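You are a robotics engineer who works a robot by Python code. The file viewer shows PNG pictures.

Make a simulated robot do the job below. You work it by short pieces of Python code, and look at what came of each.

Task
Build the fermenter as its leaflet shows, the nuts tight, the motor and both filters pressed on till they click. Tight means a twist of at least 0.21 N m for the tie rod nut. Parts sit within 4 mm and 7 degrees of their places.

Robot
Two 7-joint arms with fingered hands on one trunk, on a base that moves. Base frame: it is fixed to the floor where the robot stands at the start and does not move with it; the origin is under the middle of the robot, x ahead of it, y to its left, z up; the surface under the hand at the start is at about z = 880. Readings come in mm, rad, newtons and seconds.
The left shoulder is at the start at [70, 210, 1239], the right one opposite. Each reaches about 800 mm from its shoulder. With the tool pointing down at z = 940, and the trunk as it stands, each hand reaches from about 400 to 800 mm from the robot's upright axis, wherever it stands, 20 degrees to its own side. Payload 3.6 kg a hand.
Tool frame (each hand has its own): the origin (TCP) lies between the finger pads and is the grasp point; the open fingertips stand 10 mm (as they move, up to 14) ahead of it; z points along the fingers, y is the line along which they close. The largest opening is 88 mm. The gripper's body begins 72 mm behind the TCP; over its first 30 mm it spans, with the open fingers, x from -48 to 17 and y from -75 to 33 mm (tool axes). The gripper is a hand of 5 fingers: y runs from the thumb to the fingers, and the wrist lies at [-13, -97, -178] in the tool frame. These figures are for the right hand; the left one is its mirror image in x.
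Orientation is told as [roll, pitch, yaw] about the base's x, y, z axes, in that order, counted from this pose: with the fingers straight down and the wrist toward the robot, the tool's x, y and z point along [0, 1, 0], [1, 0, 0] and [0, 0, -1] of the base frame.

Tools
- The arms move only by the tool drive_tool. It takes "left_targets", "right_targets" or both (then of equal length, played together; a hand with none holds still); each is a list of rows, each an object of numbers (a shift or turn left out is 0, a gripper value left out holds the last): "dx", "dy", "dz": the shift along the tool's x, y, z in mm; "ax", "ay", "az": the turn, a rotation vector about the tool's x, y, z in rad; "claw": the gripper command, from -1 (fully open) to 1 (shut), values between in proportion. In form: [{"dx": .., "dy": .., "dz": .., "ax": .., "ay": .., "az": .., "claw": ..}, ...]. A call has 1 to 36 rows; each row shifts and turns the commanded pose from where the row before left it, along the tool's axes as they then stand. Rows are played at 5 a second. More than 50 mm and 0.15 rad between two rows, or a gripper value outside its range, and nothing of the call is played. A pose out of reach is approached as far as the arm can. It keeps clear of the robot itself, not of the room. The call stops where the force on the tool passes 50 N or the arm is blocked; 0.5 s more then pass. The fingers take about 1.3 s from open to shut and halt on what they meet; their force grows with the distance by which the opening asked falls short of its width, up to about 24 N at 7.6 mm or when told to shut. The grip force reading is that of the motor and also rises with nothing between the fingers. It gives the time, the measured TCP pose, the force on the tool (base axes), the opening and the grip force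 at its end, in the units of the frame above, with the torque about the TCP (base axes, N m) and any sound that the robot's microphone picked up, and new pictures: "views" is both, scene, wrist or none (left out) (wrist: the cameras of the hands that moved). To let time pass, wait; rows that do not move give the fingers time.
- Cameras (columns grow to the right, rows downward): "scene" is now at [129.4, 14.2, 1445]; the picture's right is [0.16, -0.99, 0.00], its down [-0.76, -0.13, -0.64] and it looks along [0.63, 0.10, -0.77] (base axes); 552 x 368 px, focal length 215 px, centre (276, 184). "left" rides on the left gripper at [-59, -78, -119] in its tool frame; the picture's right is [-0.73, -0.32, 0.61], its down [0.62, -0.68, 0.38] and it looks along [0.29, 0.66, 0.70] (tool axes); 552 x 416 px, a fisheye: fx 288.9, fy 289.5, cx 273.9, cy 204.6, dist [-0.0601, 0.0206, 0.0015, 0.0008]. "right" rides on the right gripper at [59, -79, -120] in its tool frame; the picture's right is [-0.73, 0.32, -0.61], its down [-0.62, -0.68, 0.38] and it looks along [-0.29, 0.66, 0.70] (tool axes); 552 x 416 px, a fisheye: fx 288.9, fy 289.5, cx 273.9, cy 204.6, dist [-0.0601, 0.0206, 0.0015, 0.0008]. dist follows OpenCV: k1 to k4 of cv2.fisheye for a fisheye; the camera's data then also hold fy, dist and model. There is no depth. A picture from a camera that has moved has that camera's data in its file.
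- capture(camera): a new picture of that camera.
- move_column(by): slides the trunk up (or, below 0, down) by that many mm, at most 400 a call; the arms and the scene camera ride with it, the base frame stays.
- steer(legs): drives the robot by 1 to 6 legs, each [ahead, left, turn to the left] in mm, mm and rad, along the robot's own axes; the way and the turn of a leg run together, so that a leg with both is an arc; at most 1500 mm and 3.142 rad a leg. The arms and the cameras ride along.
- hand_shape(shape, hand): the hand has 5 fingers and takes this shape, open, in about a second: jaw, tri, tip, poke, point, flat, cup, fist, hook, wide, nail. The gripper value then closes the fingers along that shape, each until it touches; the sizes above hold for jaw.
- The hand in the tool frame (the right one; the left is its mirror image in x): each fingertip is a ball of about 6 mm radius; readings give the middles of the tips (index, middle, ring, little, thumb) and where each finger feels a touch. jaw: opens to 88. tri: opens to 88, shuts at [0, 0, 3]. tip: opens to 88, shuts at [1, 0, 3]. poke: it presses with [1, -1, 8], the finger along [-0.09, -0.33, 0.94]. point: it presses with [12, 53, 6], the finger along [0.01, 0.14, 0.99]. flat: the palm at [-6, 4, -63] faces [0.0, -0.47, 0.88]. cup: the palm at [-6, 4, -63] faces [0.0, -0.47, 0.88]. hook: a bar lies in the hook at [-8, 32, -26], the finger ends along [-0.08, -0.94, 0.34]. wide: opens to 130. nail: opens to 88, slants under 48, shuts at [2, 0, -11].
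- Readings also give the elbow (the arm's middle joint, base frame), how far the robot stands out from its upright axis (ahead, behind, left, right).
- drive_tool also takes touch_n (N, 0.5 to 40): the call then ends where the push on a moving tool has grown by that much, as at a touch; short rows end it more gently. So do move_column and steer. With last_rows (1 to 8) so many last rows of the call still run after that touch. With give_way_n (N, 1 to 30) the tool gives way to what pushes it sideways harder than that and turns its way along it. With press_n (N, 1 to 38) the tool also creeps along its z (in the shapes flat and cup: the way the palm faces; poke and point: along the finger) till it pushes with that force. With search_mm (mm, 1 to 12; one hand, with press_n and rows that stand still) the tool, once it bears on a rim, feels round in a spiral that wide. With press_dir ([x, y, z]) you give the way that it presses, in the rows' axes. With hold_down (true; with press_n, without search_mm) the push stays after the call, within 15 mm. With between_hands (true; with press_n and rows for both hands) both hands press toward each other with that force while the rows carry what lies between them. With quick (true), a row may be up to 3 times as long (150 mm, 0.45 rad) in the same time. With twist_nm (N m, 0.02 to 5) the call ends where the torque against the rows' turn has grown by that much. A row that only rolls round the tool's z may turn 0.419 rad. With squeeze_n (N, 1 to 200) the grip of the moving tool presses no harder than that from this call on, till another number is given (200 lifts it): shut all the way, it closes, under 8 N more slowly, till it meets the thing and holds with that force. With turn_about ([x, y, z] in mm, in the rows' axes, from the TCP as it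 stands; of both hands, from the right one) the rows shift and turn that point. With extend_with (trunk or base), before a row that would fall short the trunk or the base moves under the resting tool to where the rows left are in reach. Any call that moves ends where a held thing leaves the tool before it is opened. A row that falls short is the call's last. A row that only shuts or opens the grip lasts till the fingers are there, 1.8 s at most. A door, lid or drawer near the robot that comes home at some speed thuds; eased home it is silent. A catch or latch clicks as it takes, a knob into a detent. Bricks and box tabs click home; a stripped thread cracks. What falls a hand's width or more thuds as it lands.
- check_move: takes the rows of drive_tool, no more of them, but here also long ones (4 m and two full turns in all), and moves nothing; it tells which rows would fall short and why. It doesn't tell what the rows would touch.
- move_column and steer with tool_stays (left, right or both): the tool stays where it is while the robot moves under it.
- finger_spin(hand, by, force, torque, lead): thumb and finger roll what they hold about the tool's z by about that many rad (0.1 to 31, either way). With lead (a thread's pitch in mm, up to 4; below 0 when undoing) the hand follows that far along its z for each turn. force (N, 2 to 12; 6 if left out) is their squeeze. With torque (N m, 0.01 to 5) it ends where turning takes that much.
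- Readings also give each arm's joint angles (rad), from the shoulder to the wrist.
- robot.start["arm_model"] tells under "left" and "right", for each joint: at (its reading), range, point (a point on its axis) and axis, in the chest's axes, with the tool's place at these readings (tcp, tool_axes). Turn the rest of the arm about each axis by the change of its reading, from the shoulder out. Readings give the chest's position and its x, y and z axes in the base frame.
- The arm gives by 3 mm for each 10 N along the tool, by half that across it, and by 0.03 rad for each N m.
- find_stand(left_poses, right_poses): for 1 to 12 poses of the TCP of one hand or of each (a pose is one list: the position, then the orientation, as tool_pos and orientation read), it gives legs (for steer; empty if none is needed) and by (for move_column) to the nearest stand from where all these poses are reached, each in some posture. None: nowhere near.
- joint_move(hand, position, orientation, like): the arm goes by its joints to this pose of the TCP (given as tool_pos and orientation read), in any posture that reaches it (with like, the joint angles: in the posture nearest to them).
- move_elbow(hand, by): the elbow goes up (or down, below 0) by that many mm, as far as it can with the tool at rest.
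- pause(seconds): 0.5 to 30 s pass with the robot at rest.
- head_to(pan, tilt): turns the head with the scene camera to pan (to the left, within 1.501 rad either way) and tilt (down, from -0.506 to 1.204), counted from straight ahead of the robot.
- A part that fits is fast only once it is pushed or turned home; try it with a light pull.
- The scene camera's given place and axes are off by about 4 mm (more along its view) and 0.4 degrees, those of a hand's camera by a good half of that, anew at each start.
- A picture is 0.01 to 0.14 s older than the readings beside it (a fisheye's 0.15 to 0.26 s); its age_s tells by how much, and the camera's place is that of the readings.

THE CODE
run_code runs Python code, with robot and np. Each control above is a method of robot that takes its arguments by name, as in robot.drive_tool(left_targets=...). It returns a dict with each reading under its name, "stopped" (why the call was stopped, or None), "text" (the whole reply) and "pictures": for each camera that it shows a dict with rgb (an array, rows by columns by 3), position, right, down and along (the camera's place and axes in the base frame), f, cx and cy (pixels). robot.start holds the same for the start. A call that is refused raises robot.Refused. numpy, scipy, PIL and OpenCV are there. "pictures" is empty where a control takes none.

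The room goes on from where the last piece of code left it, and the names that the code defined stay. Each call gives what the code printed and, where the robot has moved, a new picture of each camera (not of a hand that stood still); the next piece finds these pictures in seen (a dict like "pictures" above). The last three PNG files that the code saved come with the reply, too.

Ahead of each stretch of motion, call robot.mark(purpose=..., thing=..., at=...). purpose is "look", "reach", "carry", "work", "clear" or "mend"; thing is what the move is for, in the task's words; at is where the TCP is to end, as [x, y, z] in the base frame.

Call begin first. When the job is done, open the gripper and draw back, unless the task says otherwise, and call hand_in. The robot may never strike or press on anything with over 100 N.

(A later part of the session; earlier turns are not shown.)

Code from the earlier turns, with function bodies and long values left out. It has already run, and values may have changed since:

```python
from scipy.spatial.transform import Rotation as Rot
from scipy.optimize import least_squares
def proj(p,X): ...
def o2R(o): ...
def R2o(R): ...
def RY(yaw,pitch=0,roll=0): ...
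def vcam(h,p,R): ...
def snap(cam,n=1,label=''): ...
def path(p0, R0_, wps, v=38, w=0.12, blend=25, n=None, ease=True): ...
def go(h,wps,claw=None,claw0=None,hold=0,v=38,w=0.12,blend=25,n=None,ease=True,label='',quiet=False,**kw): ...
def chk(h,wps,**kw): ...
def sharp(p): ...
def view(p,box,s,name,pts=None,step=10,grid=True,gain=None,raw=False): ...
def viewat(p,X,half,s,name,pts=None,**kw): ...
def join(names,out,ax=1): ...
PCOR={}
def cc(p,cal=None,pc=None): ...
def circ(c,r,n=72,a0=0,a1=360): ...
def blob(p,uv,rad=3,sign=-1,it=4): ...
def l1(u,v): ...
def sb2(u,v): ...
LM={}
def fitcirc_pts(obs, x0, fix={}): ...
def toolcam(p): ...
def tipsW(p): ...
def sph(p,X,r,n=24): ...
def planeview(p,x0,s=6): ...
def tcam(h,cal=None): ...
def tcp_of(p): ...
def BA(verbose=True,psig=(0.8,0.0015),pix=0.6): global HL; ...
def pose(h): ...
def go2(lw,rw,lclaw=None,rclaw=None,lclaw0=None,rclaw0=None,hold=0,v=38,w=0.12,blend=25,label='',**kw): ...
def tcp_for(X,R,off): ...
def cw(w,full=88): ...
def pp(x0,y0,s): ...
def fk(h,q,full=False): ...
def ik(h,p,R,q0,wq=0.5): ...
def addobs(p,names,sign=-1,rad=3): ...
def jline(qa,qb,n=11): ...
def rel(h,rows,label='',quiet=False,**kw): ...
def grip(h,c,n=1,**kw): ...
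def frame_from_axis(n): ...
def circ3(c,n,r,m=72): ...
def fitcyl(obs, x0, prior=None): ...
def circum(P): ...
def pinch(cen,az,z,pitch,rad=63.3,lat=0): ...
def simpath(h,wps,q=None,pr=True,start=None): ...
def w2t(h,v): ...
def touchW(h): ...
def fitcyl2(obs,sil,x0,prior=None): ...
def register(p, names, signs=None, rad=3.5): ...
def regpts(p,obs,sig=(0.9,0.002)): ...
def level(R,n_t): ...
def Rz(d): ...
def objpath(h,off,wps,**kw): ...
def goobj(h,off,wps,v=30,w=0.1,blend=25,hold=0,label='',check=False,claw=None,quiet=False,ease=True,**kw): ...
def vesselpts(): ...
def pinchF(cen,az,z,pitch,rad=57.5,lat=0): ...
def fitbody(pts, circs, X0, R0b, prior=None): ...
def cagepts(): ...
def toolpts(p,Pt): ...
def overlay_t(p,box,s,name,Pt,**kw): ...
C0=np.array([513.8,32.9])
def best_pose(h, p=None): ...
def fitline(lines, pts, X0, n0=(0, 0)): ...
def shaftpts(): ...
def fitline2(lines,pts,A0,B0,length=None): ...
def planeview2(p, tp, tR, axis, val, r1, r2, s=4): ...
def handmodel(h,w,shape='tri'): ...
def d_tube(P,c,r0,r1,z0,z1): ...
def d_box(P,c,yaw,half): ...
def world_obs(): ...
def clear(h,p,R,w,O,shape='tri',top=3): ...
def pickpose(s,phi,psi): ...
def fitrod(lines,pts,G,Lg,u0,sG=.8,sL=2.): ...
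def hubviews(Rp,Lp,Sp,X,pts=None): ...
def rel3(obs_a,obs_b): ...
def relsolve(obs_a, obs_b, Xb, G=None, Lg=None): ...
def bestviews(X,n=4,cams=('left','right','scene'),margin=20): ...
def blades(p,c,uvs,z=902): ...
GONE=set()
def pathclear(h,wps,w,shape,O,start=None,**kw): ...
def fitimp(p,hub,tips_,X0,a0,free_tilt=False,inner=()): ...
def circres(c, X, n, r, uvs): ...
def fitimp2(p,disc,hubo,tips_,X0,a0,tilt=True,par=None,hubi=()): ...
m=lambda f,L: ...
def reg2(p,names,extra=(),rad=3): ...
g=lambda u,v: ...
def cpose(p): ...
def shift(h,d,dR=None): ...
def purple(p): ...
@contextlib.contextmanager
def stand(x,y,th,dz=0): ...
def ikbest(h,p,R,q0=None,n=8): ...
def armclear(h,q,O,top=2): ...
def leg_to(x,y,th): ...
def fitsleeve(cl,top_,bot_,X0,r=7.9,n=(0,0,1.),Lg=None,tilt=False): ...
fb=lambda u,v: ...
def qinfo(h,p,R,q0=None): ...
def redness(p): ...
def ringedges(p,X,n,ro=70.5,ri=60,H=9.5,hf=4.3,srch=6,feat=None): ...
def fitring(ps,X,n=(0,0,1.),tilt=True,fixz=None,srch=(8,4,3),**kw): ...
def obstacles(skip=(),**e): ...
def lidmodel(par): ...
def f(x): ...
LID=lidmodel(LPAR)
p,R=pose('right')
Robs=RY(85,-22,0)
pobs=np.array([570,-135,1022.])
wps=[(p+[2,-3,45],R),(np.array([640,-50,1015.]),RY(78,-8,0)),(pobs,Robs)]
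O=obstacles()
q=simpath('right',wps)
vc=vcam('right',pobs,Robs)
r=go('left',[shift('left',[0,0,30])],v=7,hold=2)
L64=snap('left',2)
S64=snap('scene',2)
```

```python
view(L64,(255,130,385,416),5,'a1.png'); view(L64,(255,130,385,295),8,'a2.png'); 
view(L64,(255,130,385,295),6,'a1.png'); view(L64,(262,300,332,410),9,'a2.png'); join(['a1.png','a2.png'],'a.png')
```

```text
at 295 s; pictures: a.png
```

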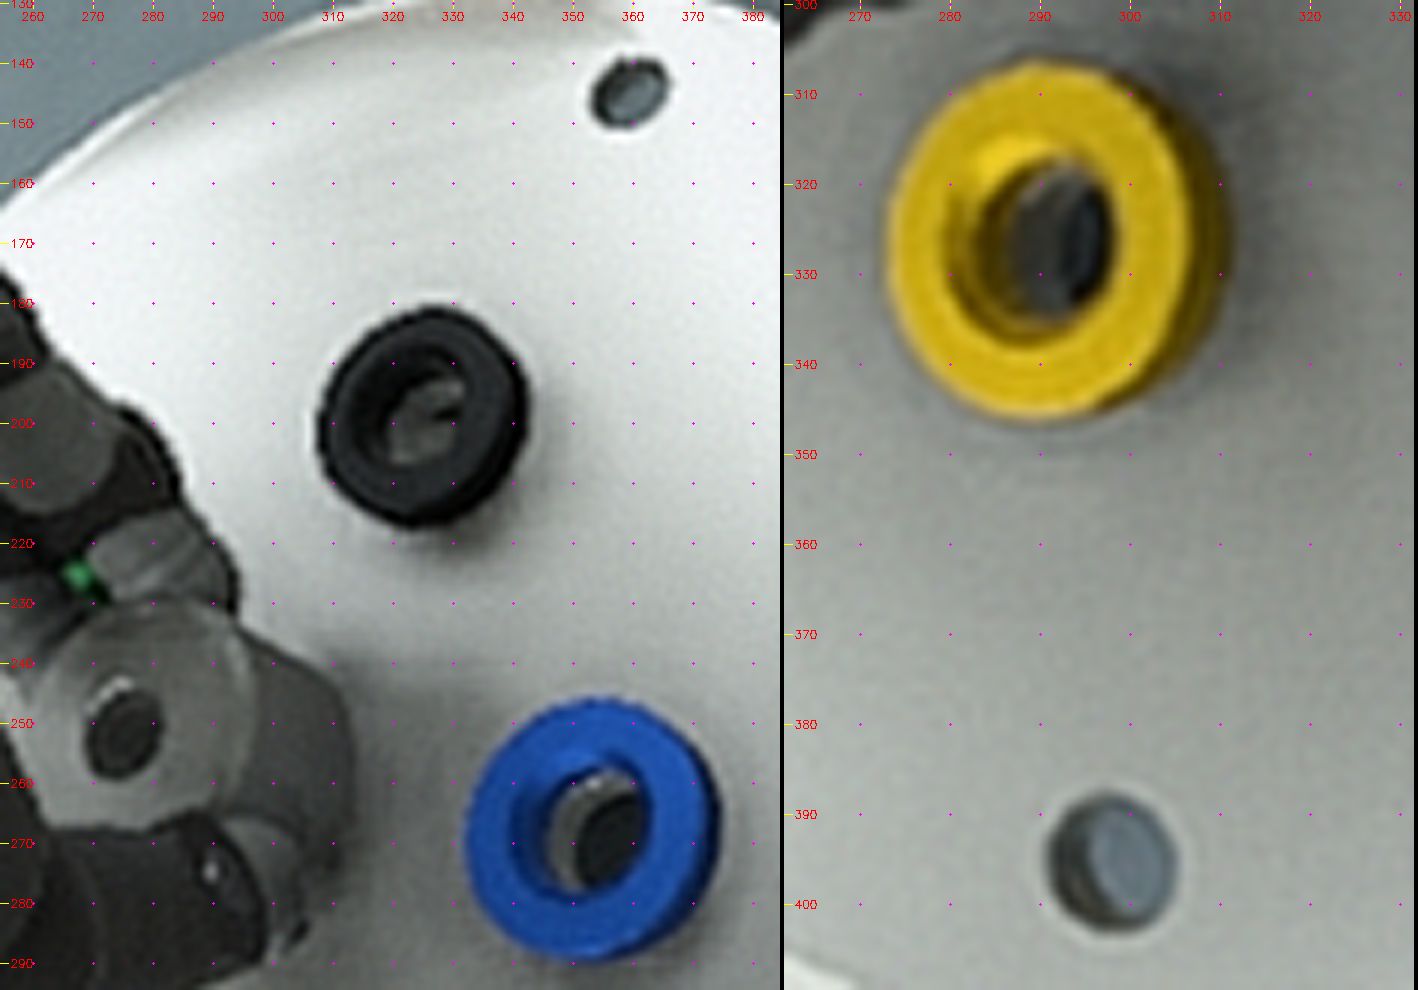

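```python
def fitlid(obs,X0,R0_=None):
    R0_=Rz(3.2) if R0_ is None else R0_
    def f(x):
        Rb=Rot.from_rotvec(x[3:]).as_matrix()@R0_
        return np.concatenate([proj(cc(p_),x[:3]+Rb@LID[k])[0]-uv for p_,o_ in obs for k,uv in o_.items()])
    s=least_squares(f,np.r_[X0,0,0,0]); Rb=Rot.from_rotvec(s.x[3:]).as_matrix()@R0_
    print('lid',s.x[:3].round(1),'normal',np.degrees(Rb[:2,2]).round(2),'ang',np.degrees(np.arctan2(Rb[1,0],Rb[0,0])).round(2),'res',s.fun.round(1)); return s.x[:3],Rb
o64=dict(hub=(275,251.6),right=(359.5,145),left=(297.8,395.4),black=(322.6,197.2),blue=(351.3,267.3),yellow=(289.3,326.2))
Xl,Rb=fitlid([(L64,o64)],[480,406,940]); pl,Rl=cpose(L64); LD_t=Rl.T@(Xl-pl); LR_t=Rl.T@Rb; print(LD_t,np.degrees(Rot.from_matrix(LR_t@np.diag([1,-1,-1])).as_euler('zyx')))
LT=np.array([513.26,32.2]); Rt_=Rz(3.14)@LR_t.T; print(np.degrees(R2o(Rt_)))
off=pose('left')[0]-pl; print(off)
zt=1094+23+8
pf=np.r_[LT,zt]-Rt_@LD_t; p,R=pose('left')
wps=[(p+[0,-5,60],R),(np.array([495,290,1150.]),Rt_),(pf+[0,12,12],Rt_),(pf,Rt_)]
simpath('left',wps); chk('left',wps)
best=(1e9,)
for pp_,RR in path(p,R,wps,v=8,w=.04,blend=25):
    Xc=pp_+RR@LD_t; P=np.vstack([circ(Xc-[0,0,9],98,90),circ(Xc-[0,0,23],60,60),circ(Xc-[0,0,9],83,90)])
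    dd=min((float(f(P).min()),k) for k,f in obstacles(['lid','lidhub','mat']).items())
    best=min(best,(dd[0],dd[1],pp_.round().tolist()))
print(best)
```

```text
lid [480.2 405.1 938.8] normal [1.25 0.62] ang 1.2 res [ 0.2 -0.  -0.1 -0.2  0.2  0.1  0.1  0.2 -0.   0.  -0.4 -0.1]
[-0.25  0.61 14.78] [43.85 -1.05  0.67]
[  1.06  -0.67 -43.02]
[-0.76 -0.28 -0.22]
[ 479.  400. 1013.] [ 1.43  1.54 -1.67  1.78  1.97 -0.83 -0.78] 0.0 0.0 elbow [ 137.  514. 1258.] cam [ 382.  415. 1133.]
[ 495.  290. 1150.] [ 1.68  1.4  -1.49  2.03  1.75 -1.08 -0.15] 0.0 0.0 elbow [ 178.  507. 1277.] cam [ 395.  300. 1267.]
[ 513.   45. 1152.] [ 1.72  0.72 -1.53  2.06  1.34 -1.11  0.65] 0.0 0.0 elbow [ 349.  394. 1304.] cam [ 413.   54. 1269.]
[ 513.   33. 1140.] [ 1.7   0.68 -1.55  2.05  1.29 -1.1   0.69] 0.0 0.0 elbow [ 356.  385. 1299.] cam [ 413.   42. 1257.]
every row is in reach
left fingertips at the last pose, as now bent (base frame): [[518.0, 16.0, 1136.0], [530.0, 26.0, 1135.0], [523.0, 51.0, 1194.0], [528.0, 58.0, 1198.0], [501.0, 43.0, 1137.0]]
(17.35873760396612, 'rod left top', [512.0, 53.0, 1149.0])
at 295 s; pictures: scene
```

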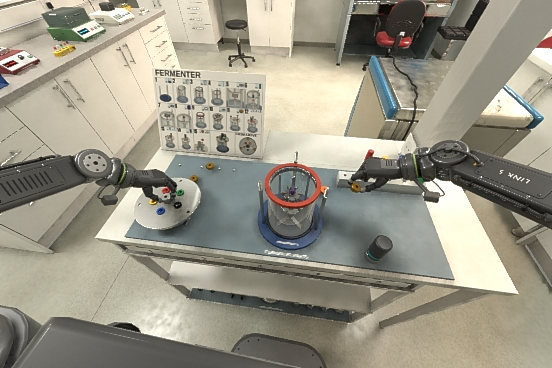

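```python
GONE|={'lid','lidhub'}
pf=np.r_[LT,1115]-Rt_@LD_t
wps=[(p+[0,-5,60],R),(np.array([495,290,1152.]),Rt_),(pf+[0,6,24],Rt_),(pf,Rt_)]
r=go('left',wps,v=26,blend=18,hold=2)
L65=snap('left',3); R65=snap('right',3); S65=snap('scene',3)
pl,Rl=cpose(L65); Xl=pl+Rl@LD_t; Rb=Rl@LR_t; P=np.array([Xl+Rb@v for v in LID.values()]+[LM[k] for k in('rod left top','rod right top','rod far top','shaft')])
view(R65,(190,0,380,170),6,'a1.png',P); viewat(S65,np.r_[C0,1100],50,8,'a2.png',P); join(['a1.png','a2.png'],'a.png')
```

```text
left pos [515.0, 32.7, 1129.8] ori [  1.2  -0.7 -43.3] F [-0.4, 0.0, -6.2] T [-0.01, -0.01, -0.01] w 17.1 gf 23.9
t 301.3 stopped: None ["left joints allow a turn about the tool's z of: [1.745, -2.269]"]
at 301 s; pictures: scene, left, a.png
```

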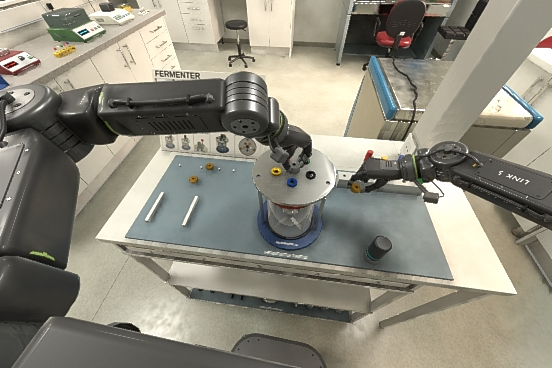

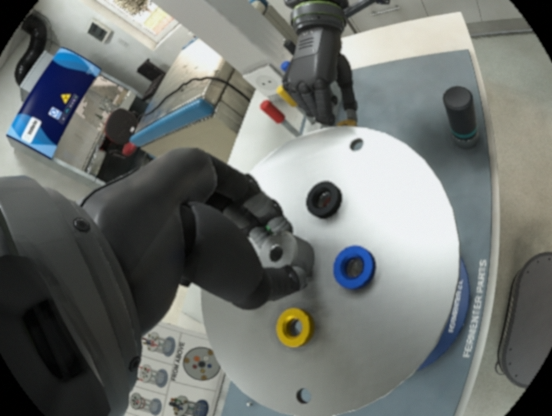

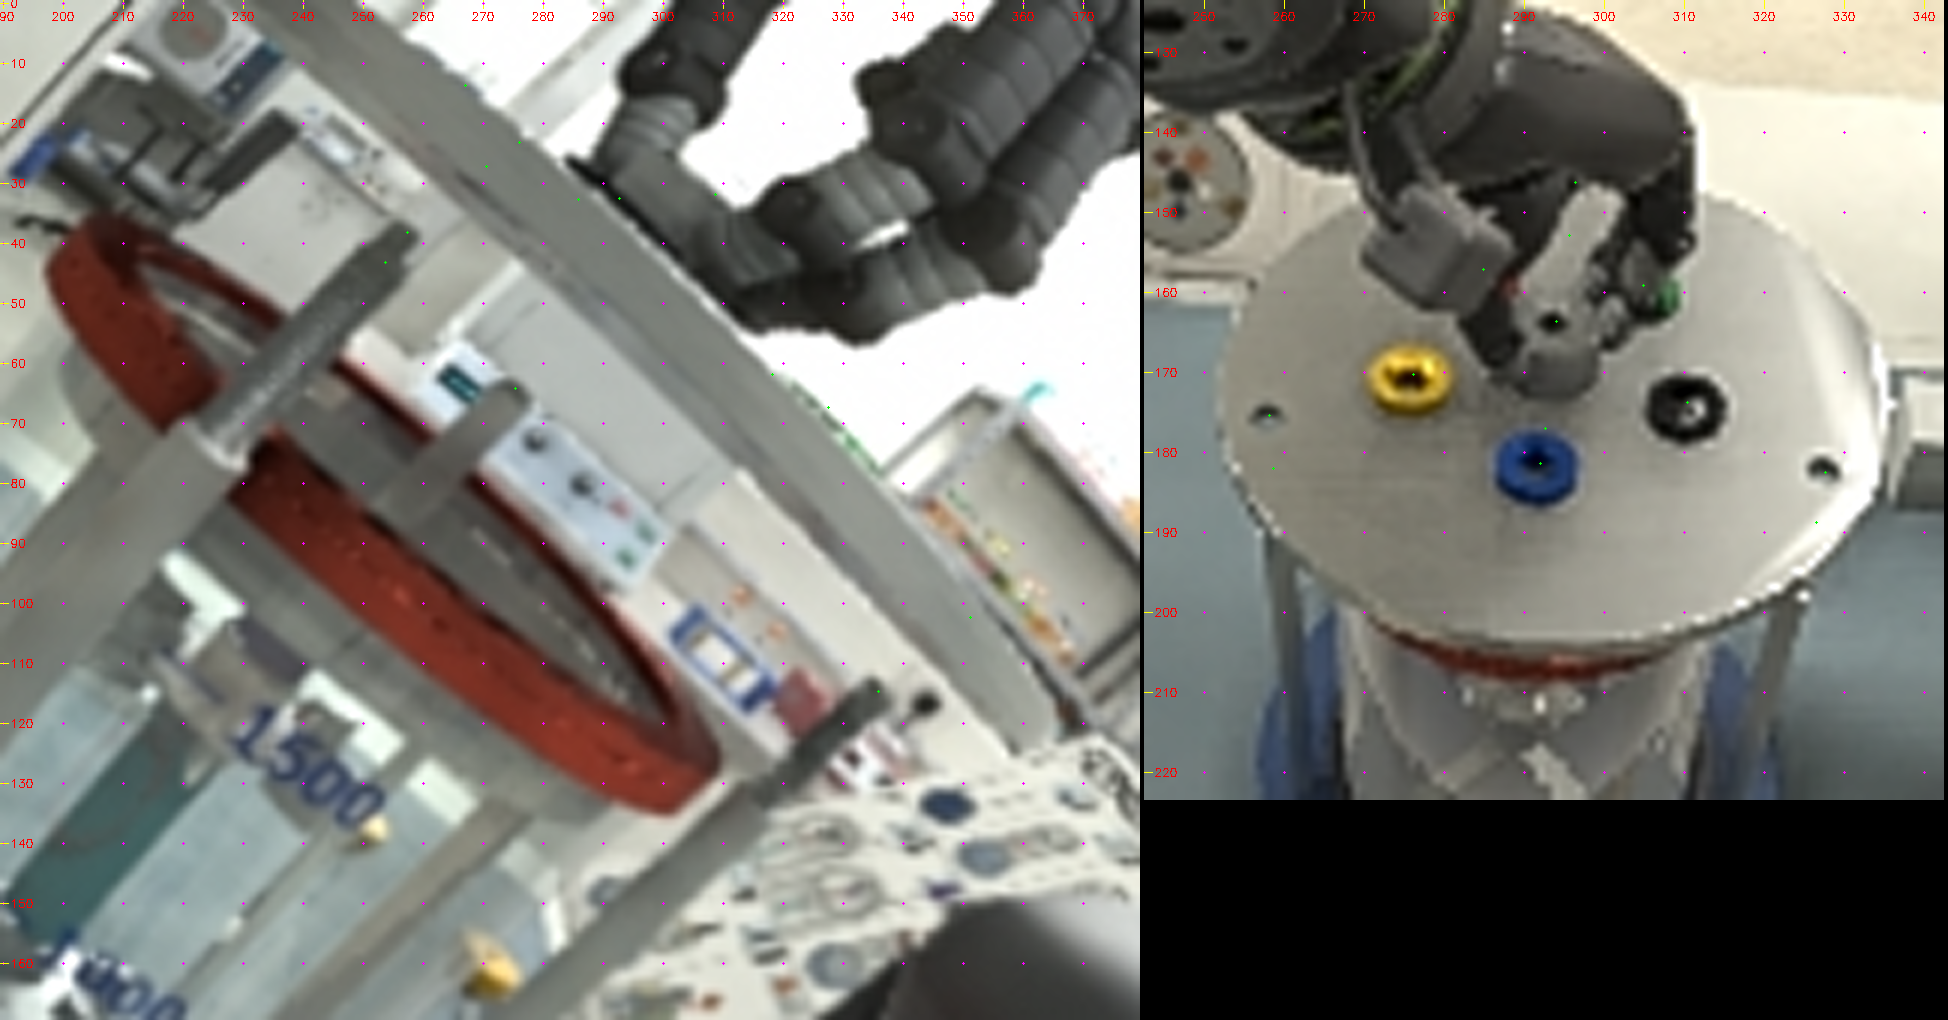

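```python
view(L65,(255,130,385,295),6,'a1.png'); view(L65,(262,300,332,410),9,'a2.png'); join(['a1.png','a2.png'],'a.png')
view(S65,(245,150,345,200),18,'b.png')
view(L65,(240,20,500,160),6,'c.png',np.array([LM[k] for k in('motor top','red top','yellow top','blue top','red hole')]))
```

```text
at 301 s; pictures: a.png, b.png, c.png
```

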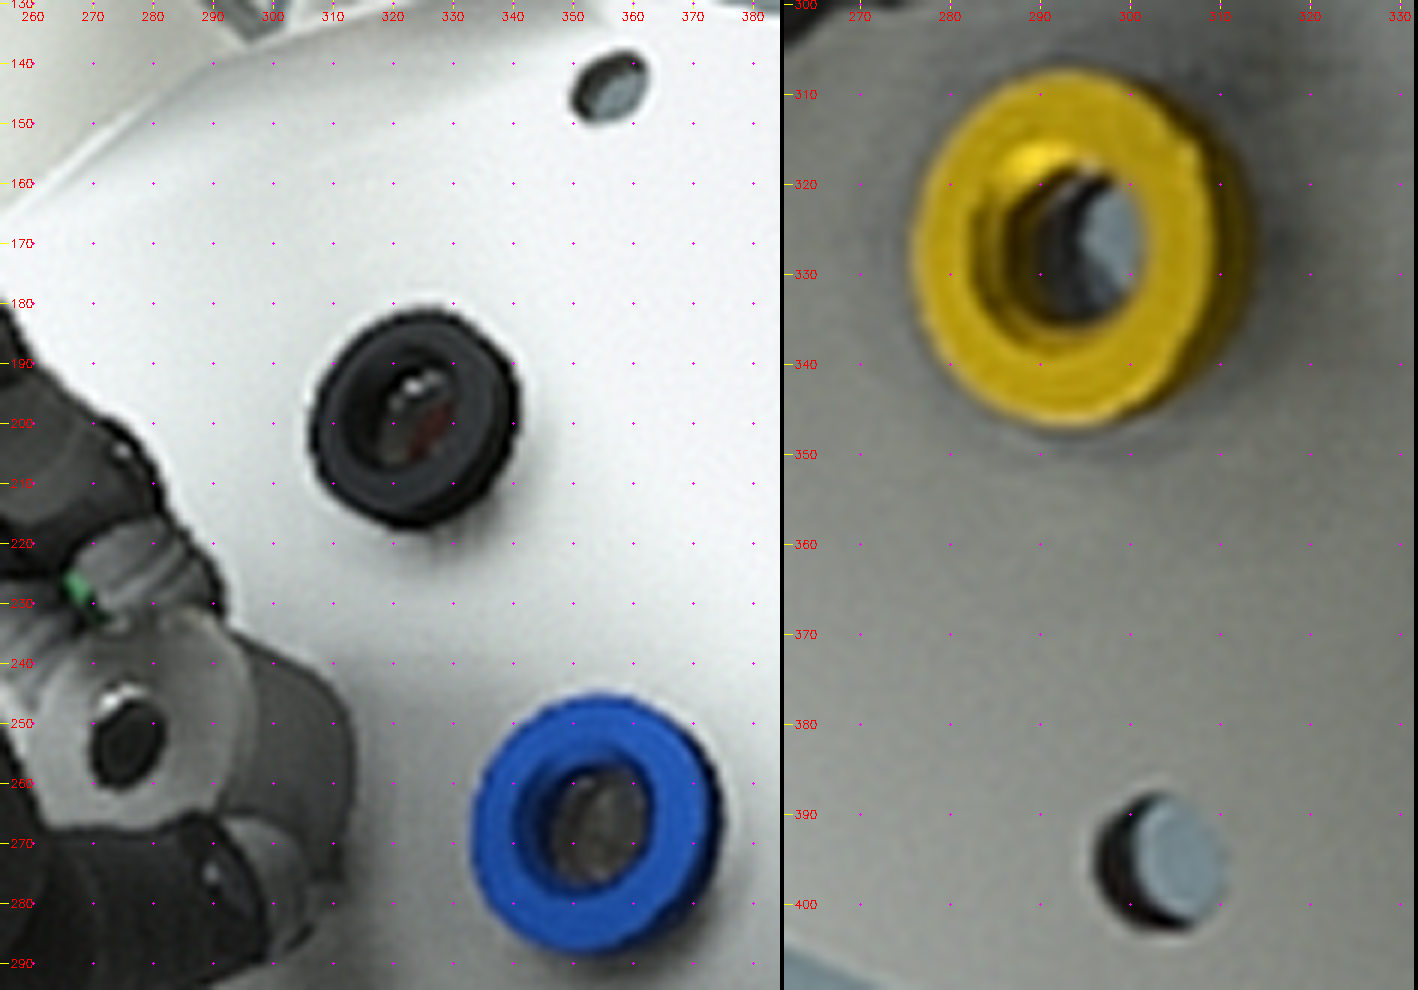

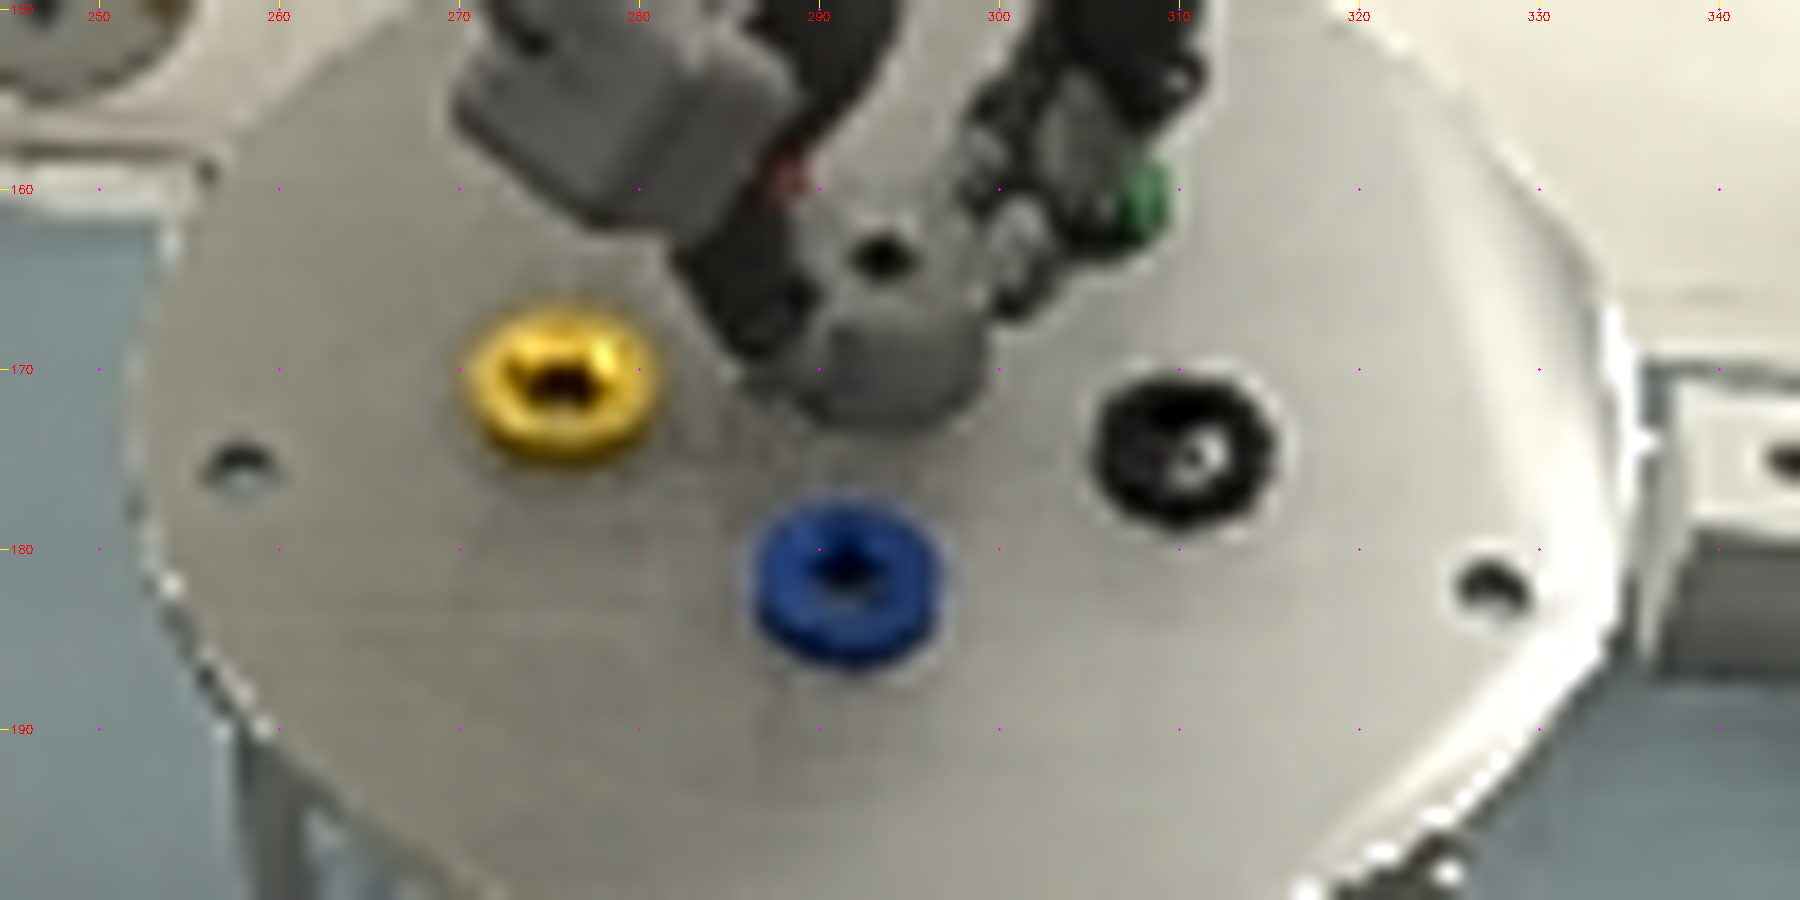

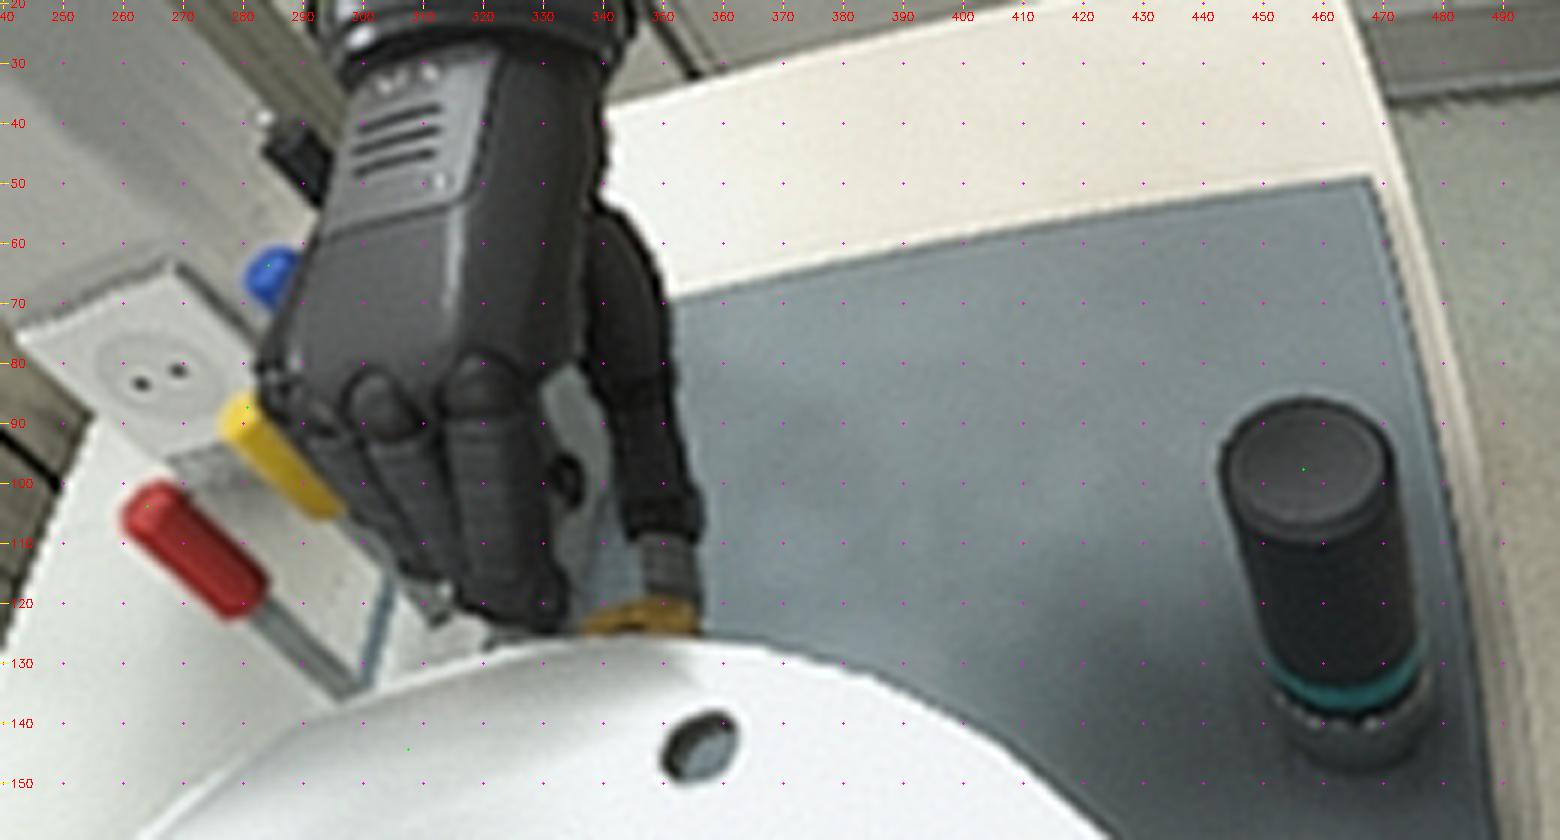

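```python
for k in('nut2','nut3'): print(blob(S64,proj(cc(S64),LM[k])[0],2.2),blob(S65,proj(cc(S65),LM[k])[0],2.2))
ns=[]
for i,k in enumerate(('rod left top','rod far top','rod right top','shaft')):
    viewat(S64,LM[k],8,26,f'a{i}.png',np.array([LM[k]]),step=5); ns.append(f'a{i}.png')
join(ns,'a.png')
ns=[]
for i,k in enumerate(('rod right top','shaft','rod far top')):
    viewat(R65,LM[k],14,20,f'a{i}.png',np.array([LM[k]]),step=5); ns.append(f'a{i}.png')
join(ns,'b.png')
```

```text
(209.37, 164.61) (209.16, 165.24)
(192.86, 177.56) (192.69, 178.05)
at 301 s; pictures: a.png, b.png
```

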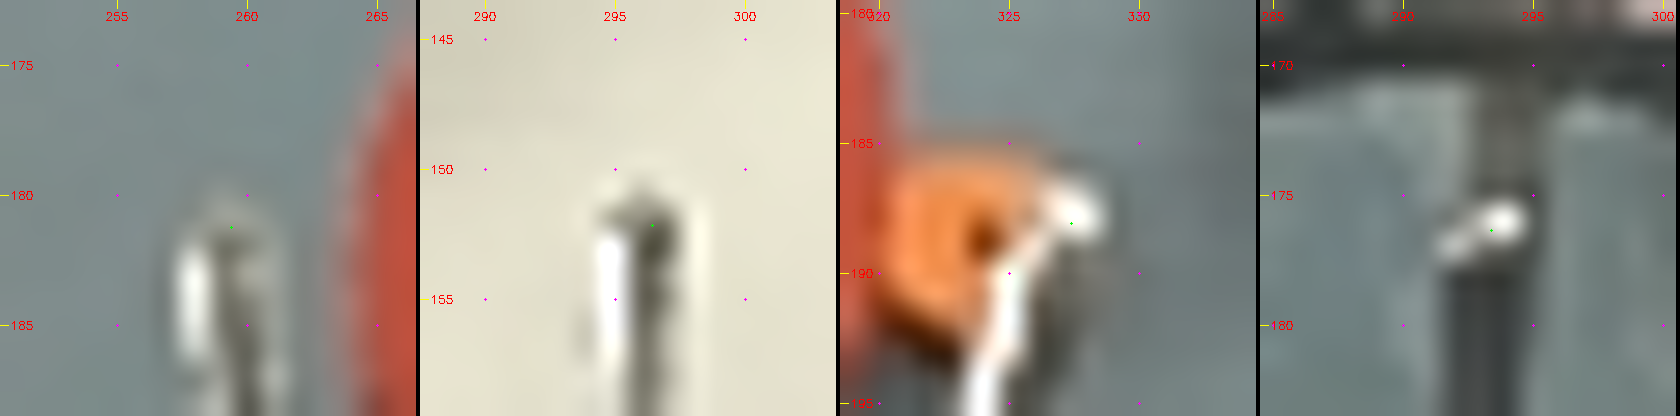

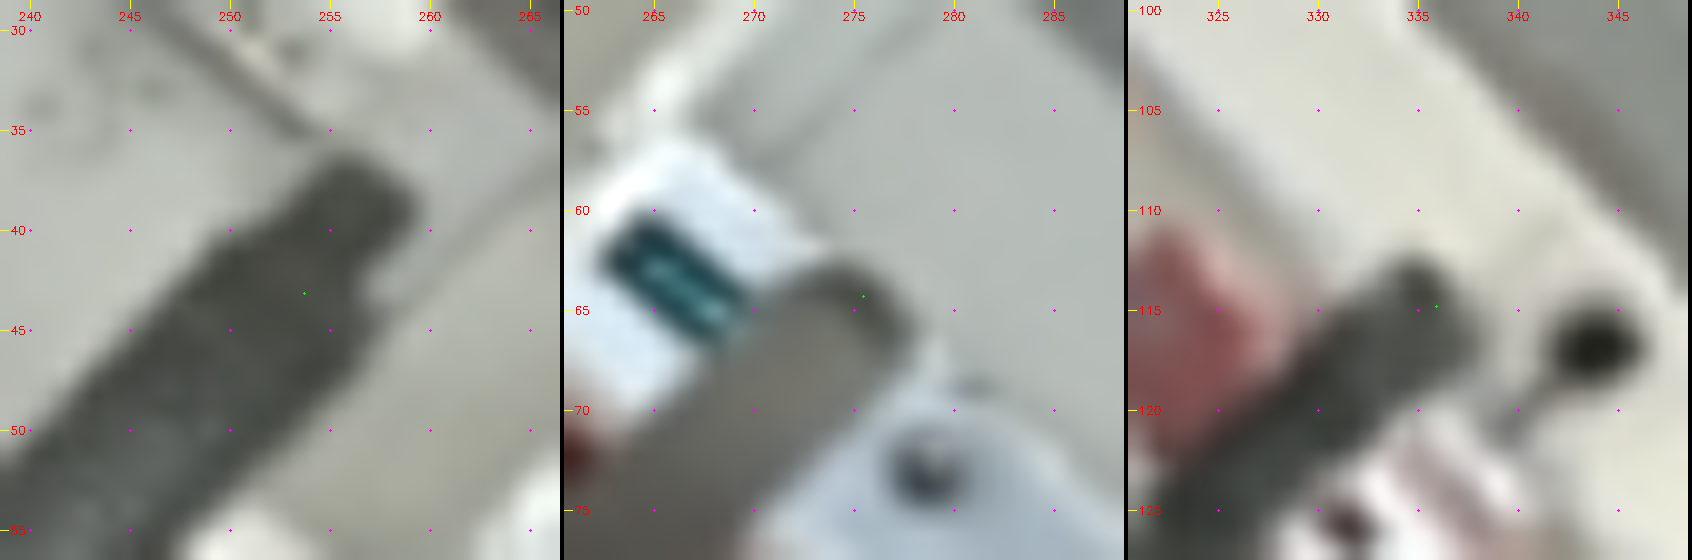

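```python
sh=np.array([-0.19,0.56])
reg2(S65,['nut2','nut3'],[('rod left top',np.array((259.2,181))+sh),('rod far top',np.array((296,151.8))+sh),('rod right top',np.array((327.3,187.7))+sh)],rad=2.2)
o65=dict(hub=(275.7,252.8),right=(356.2,144.2),left=(303.2,395.3),black=(321.5,197.4),blue=(351.8,266.3),yellow=(292.3,326.8))
s65=dict(left=(257.9,175.7),right=(327.4,182.3),yellow=(275.7,170.2),blue=(291.6,181.4),black=(310.2,174),hub=(293.6,163.8))
def fitlid2(Lp,ol,Sp,os_,X0,extra=None):
    def f(x):
        Rb=Rot.from_rotvec(x[3:6]).as_matrix()@Rz(3.2); cl=cc(Lp,None,x[6:12]); cs=cc(Sp)
        out=[(proj(cl,x[:3]+Rb@LID[k])[0]-uv)/.3 for k,uv in ol.items()]+[(proj(cs,x[:3]+Rb@LID[k])[0]-uv)/.25 for k,uv in os_.items()]
        out.append(x[6:12]/np.r_[[1.]*3,[.002]*3]); return np.concatenate(out)
    s=least_squares(f,np.r_[X0,np.zeros(9)],x_scale=[1,1,1,.01,.01,.01,1,1,1,.002,.002,.002]); Rb=Rot.from_rotvec(s.x[3:6]).as_matrix()@Rz(3.2); PCOR[Lp['id']]=s.x[6:12]
    print('lid',s.x[:3].round(1),'normal',np.degrees(Rb[:2,2]).round(2),'ang',np.degrees(np.arctan2(Rb[1,0],Rb[0,0])).round(2),'cam',s.x[6:9].round(1),'rms',s.fun.std().round(2)); return s.x[:3],Rb
_=fitlid([(L65,o65)],Xl); Xl,Rb=fitlid2(L65,o65,S65,s65,Xl)
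pts=np.vstack([circ([0,0,0],98,72)@Rb.T+Xl,circ([0,0,-6],98,72)@Rb.T+Xl,[Xl+Rb@(LID[k]-[0,0,6]) for k in('far','left','right')]])
view(R65,(230,0,380,135),8,'a.png',pts)
```

```text
reg scene [-0.29  0.51  0.17] [-0.04 -0.04  0.07] res [-0.1 -0.3  0.2 -0.1 -0.   0.1  0.2  0.2 -0.3  0.1]
lid [ 514.6   33.  1113.6] normal [0.55 1.05] ang 4.28 res [ 0.2  0.2  0.1 -0.2  0.1  0.  -0.1  0.3  0.1 -0.1 -0.4 -0.2]
lid [ 513.9   34.4 1113.3] normal [0.72 0.68] ang 4.08 cam [ 0.1  1.2 -0.6] rms 1.15
at 301 s; pictures: a.png
```

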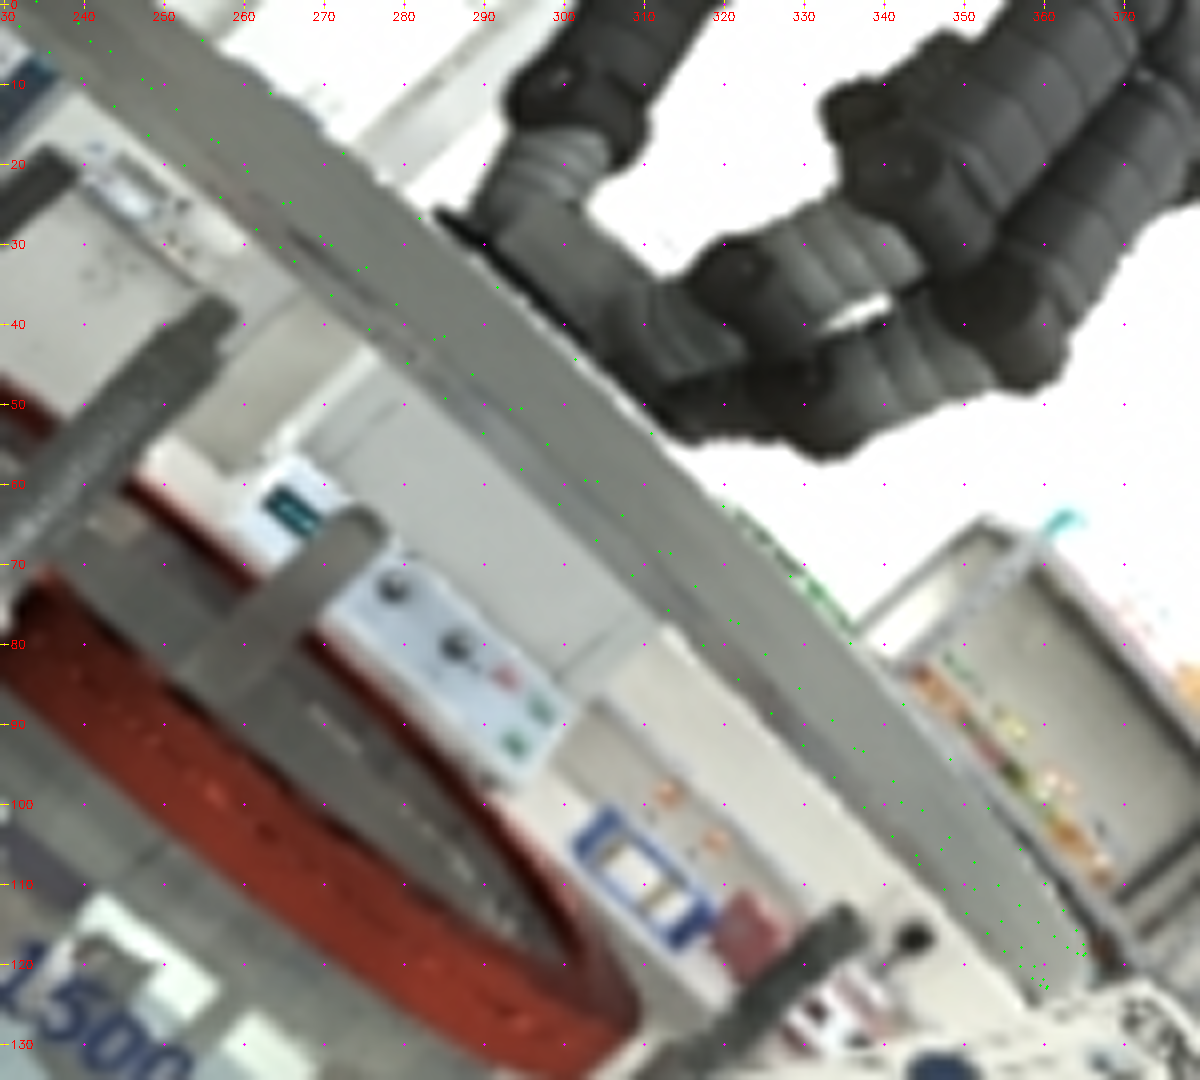

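```python
pl,Rl=cpose(L65); p,R=pose('left'); dR=Rz(3.14)@Rb.T
Xt=np.r_[513.3,32.3,Xl[2]]; d=(Xt+dR@(pl-Xl))-pl; print(d)
p1=p+d+[0,0,-6]; p2=p+d+[0,0,-44]
r=go('left',[(p1,dR@R),(p2,dR@R)],v=3,w=.01,blend=1,touch_n=3.5,ease=False)
L66=snap('left',3); R66=snap('right',3); S66=snap('scene',3)
view(R66,(190,0,380,170),6,'a1.png'); viewat(S66,np.r_[C0,1100],50,8,'a2.png'); join(['a1.png','a2.png'],'a.png')
```

```text
[-0.8  -2.28 -0.01]
left pos [513.0, 30.0, 1118.1] ori [  2.2  -0.7 -43.8] F [-0.2, 0.6, -6.3] T [0.03, 0.01, 0.0] w 17.2 gf 24.1
t 303.2 stopped: stopped in row 7 (left hand): the force on the tool changed by as much as was asked; the commanded pose now lies on the row's line, as far along as the tool got ["left joints allow a turn about the tool's z of: [1.745, -2.269]", "stopped in row 7 (left hand): the force on the tool changed by as much as was asked; the commanded pose now lies on the row's line, as far along as the tool got"]
at 303 s; pictures: scene, left, a.png
```

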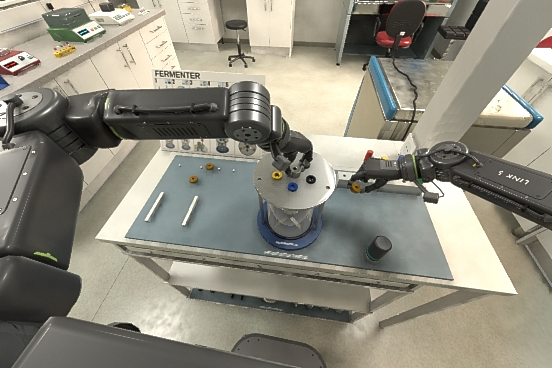

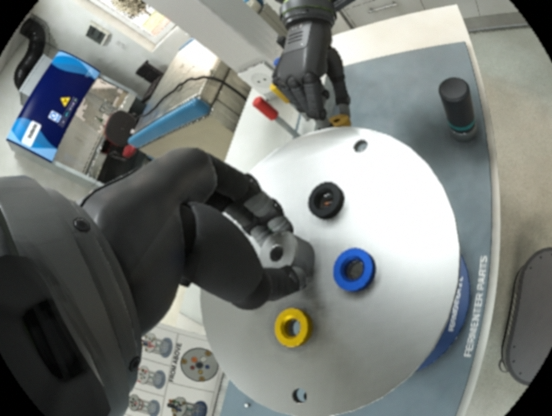

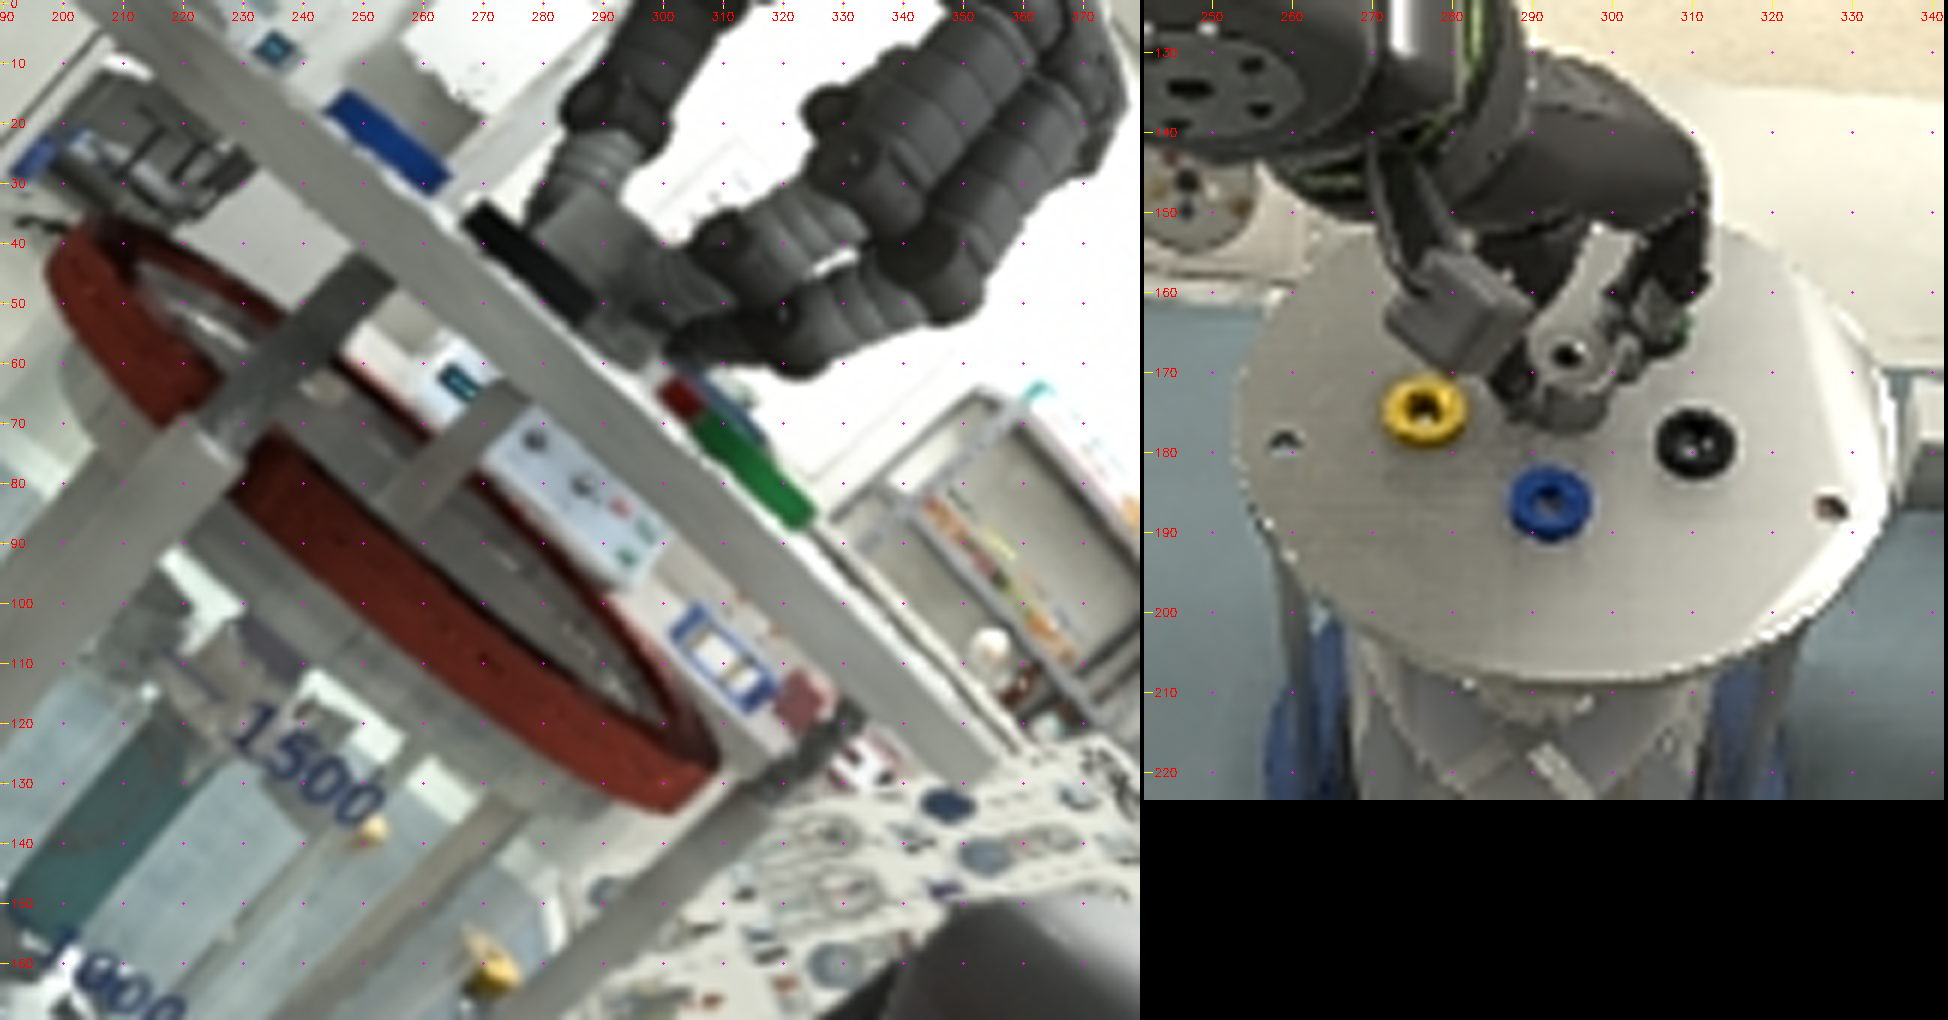

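```python
view(L66,(255,130,385,295),6,'a1.png'); view(L66,(262,300,332,410),9,'a2.png'); join(['a1.png','a2.png'],'a.png')
view(S66,(245,155,345,200),18,'b.png'); print([blob(S66,proj(cc(S66),LM[k])[0],2.2) for k in('nut2','nut3')])
```

```text
[(209.06, 165.0), (192.56, 178.03)]
at 303 s; pictures: a.png, b.png
```

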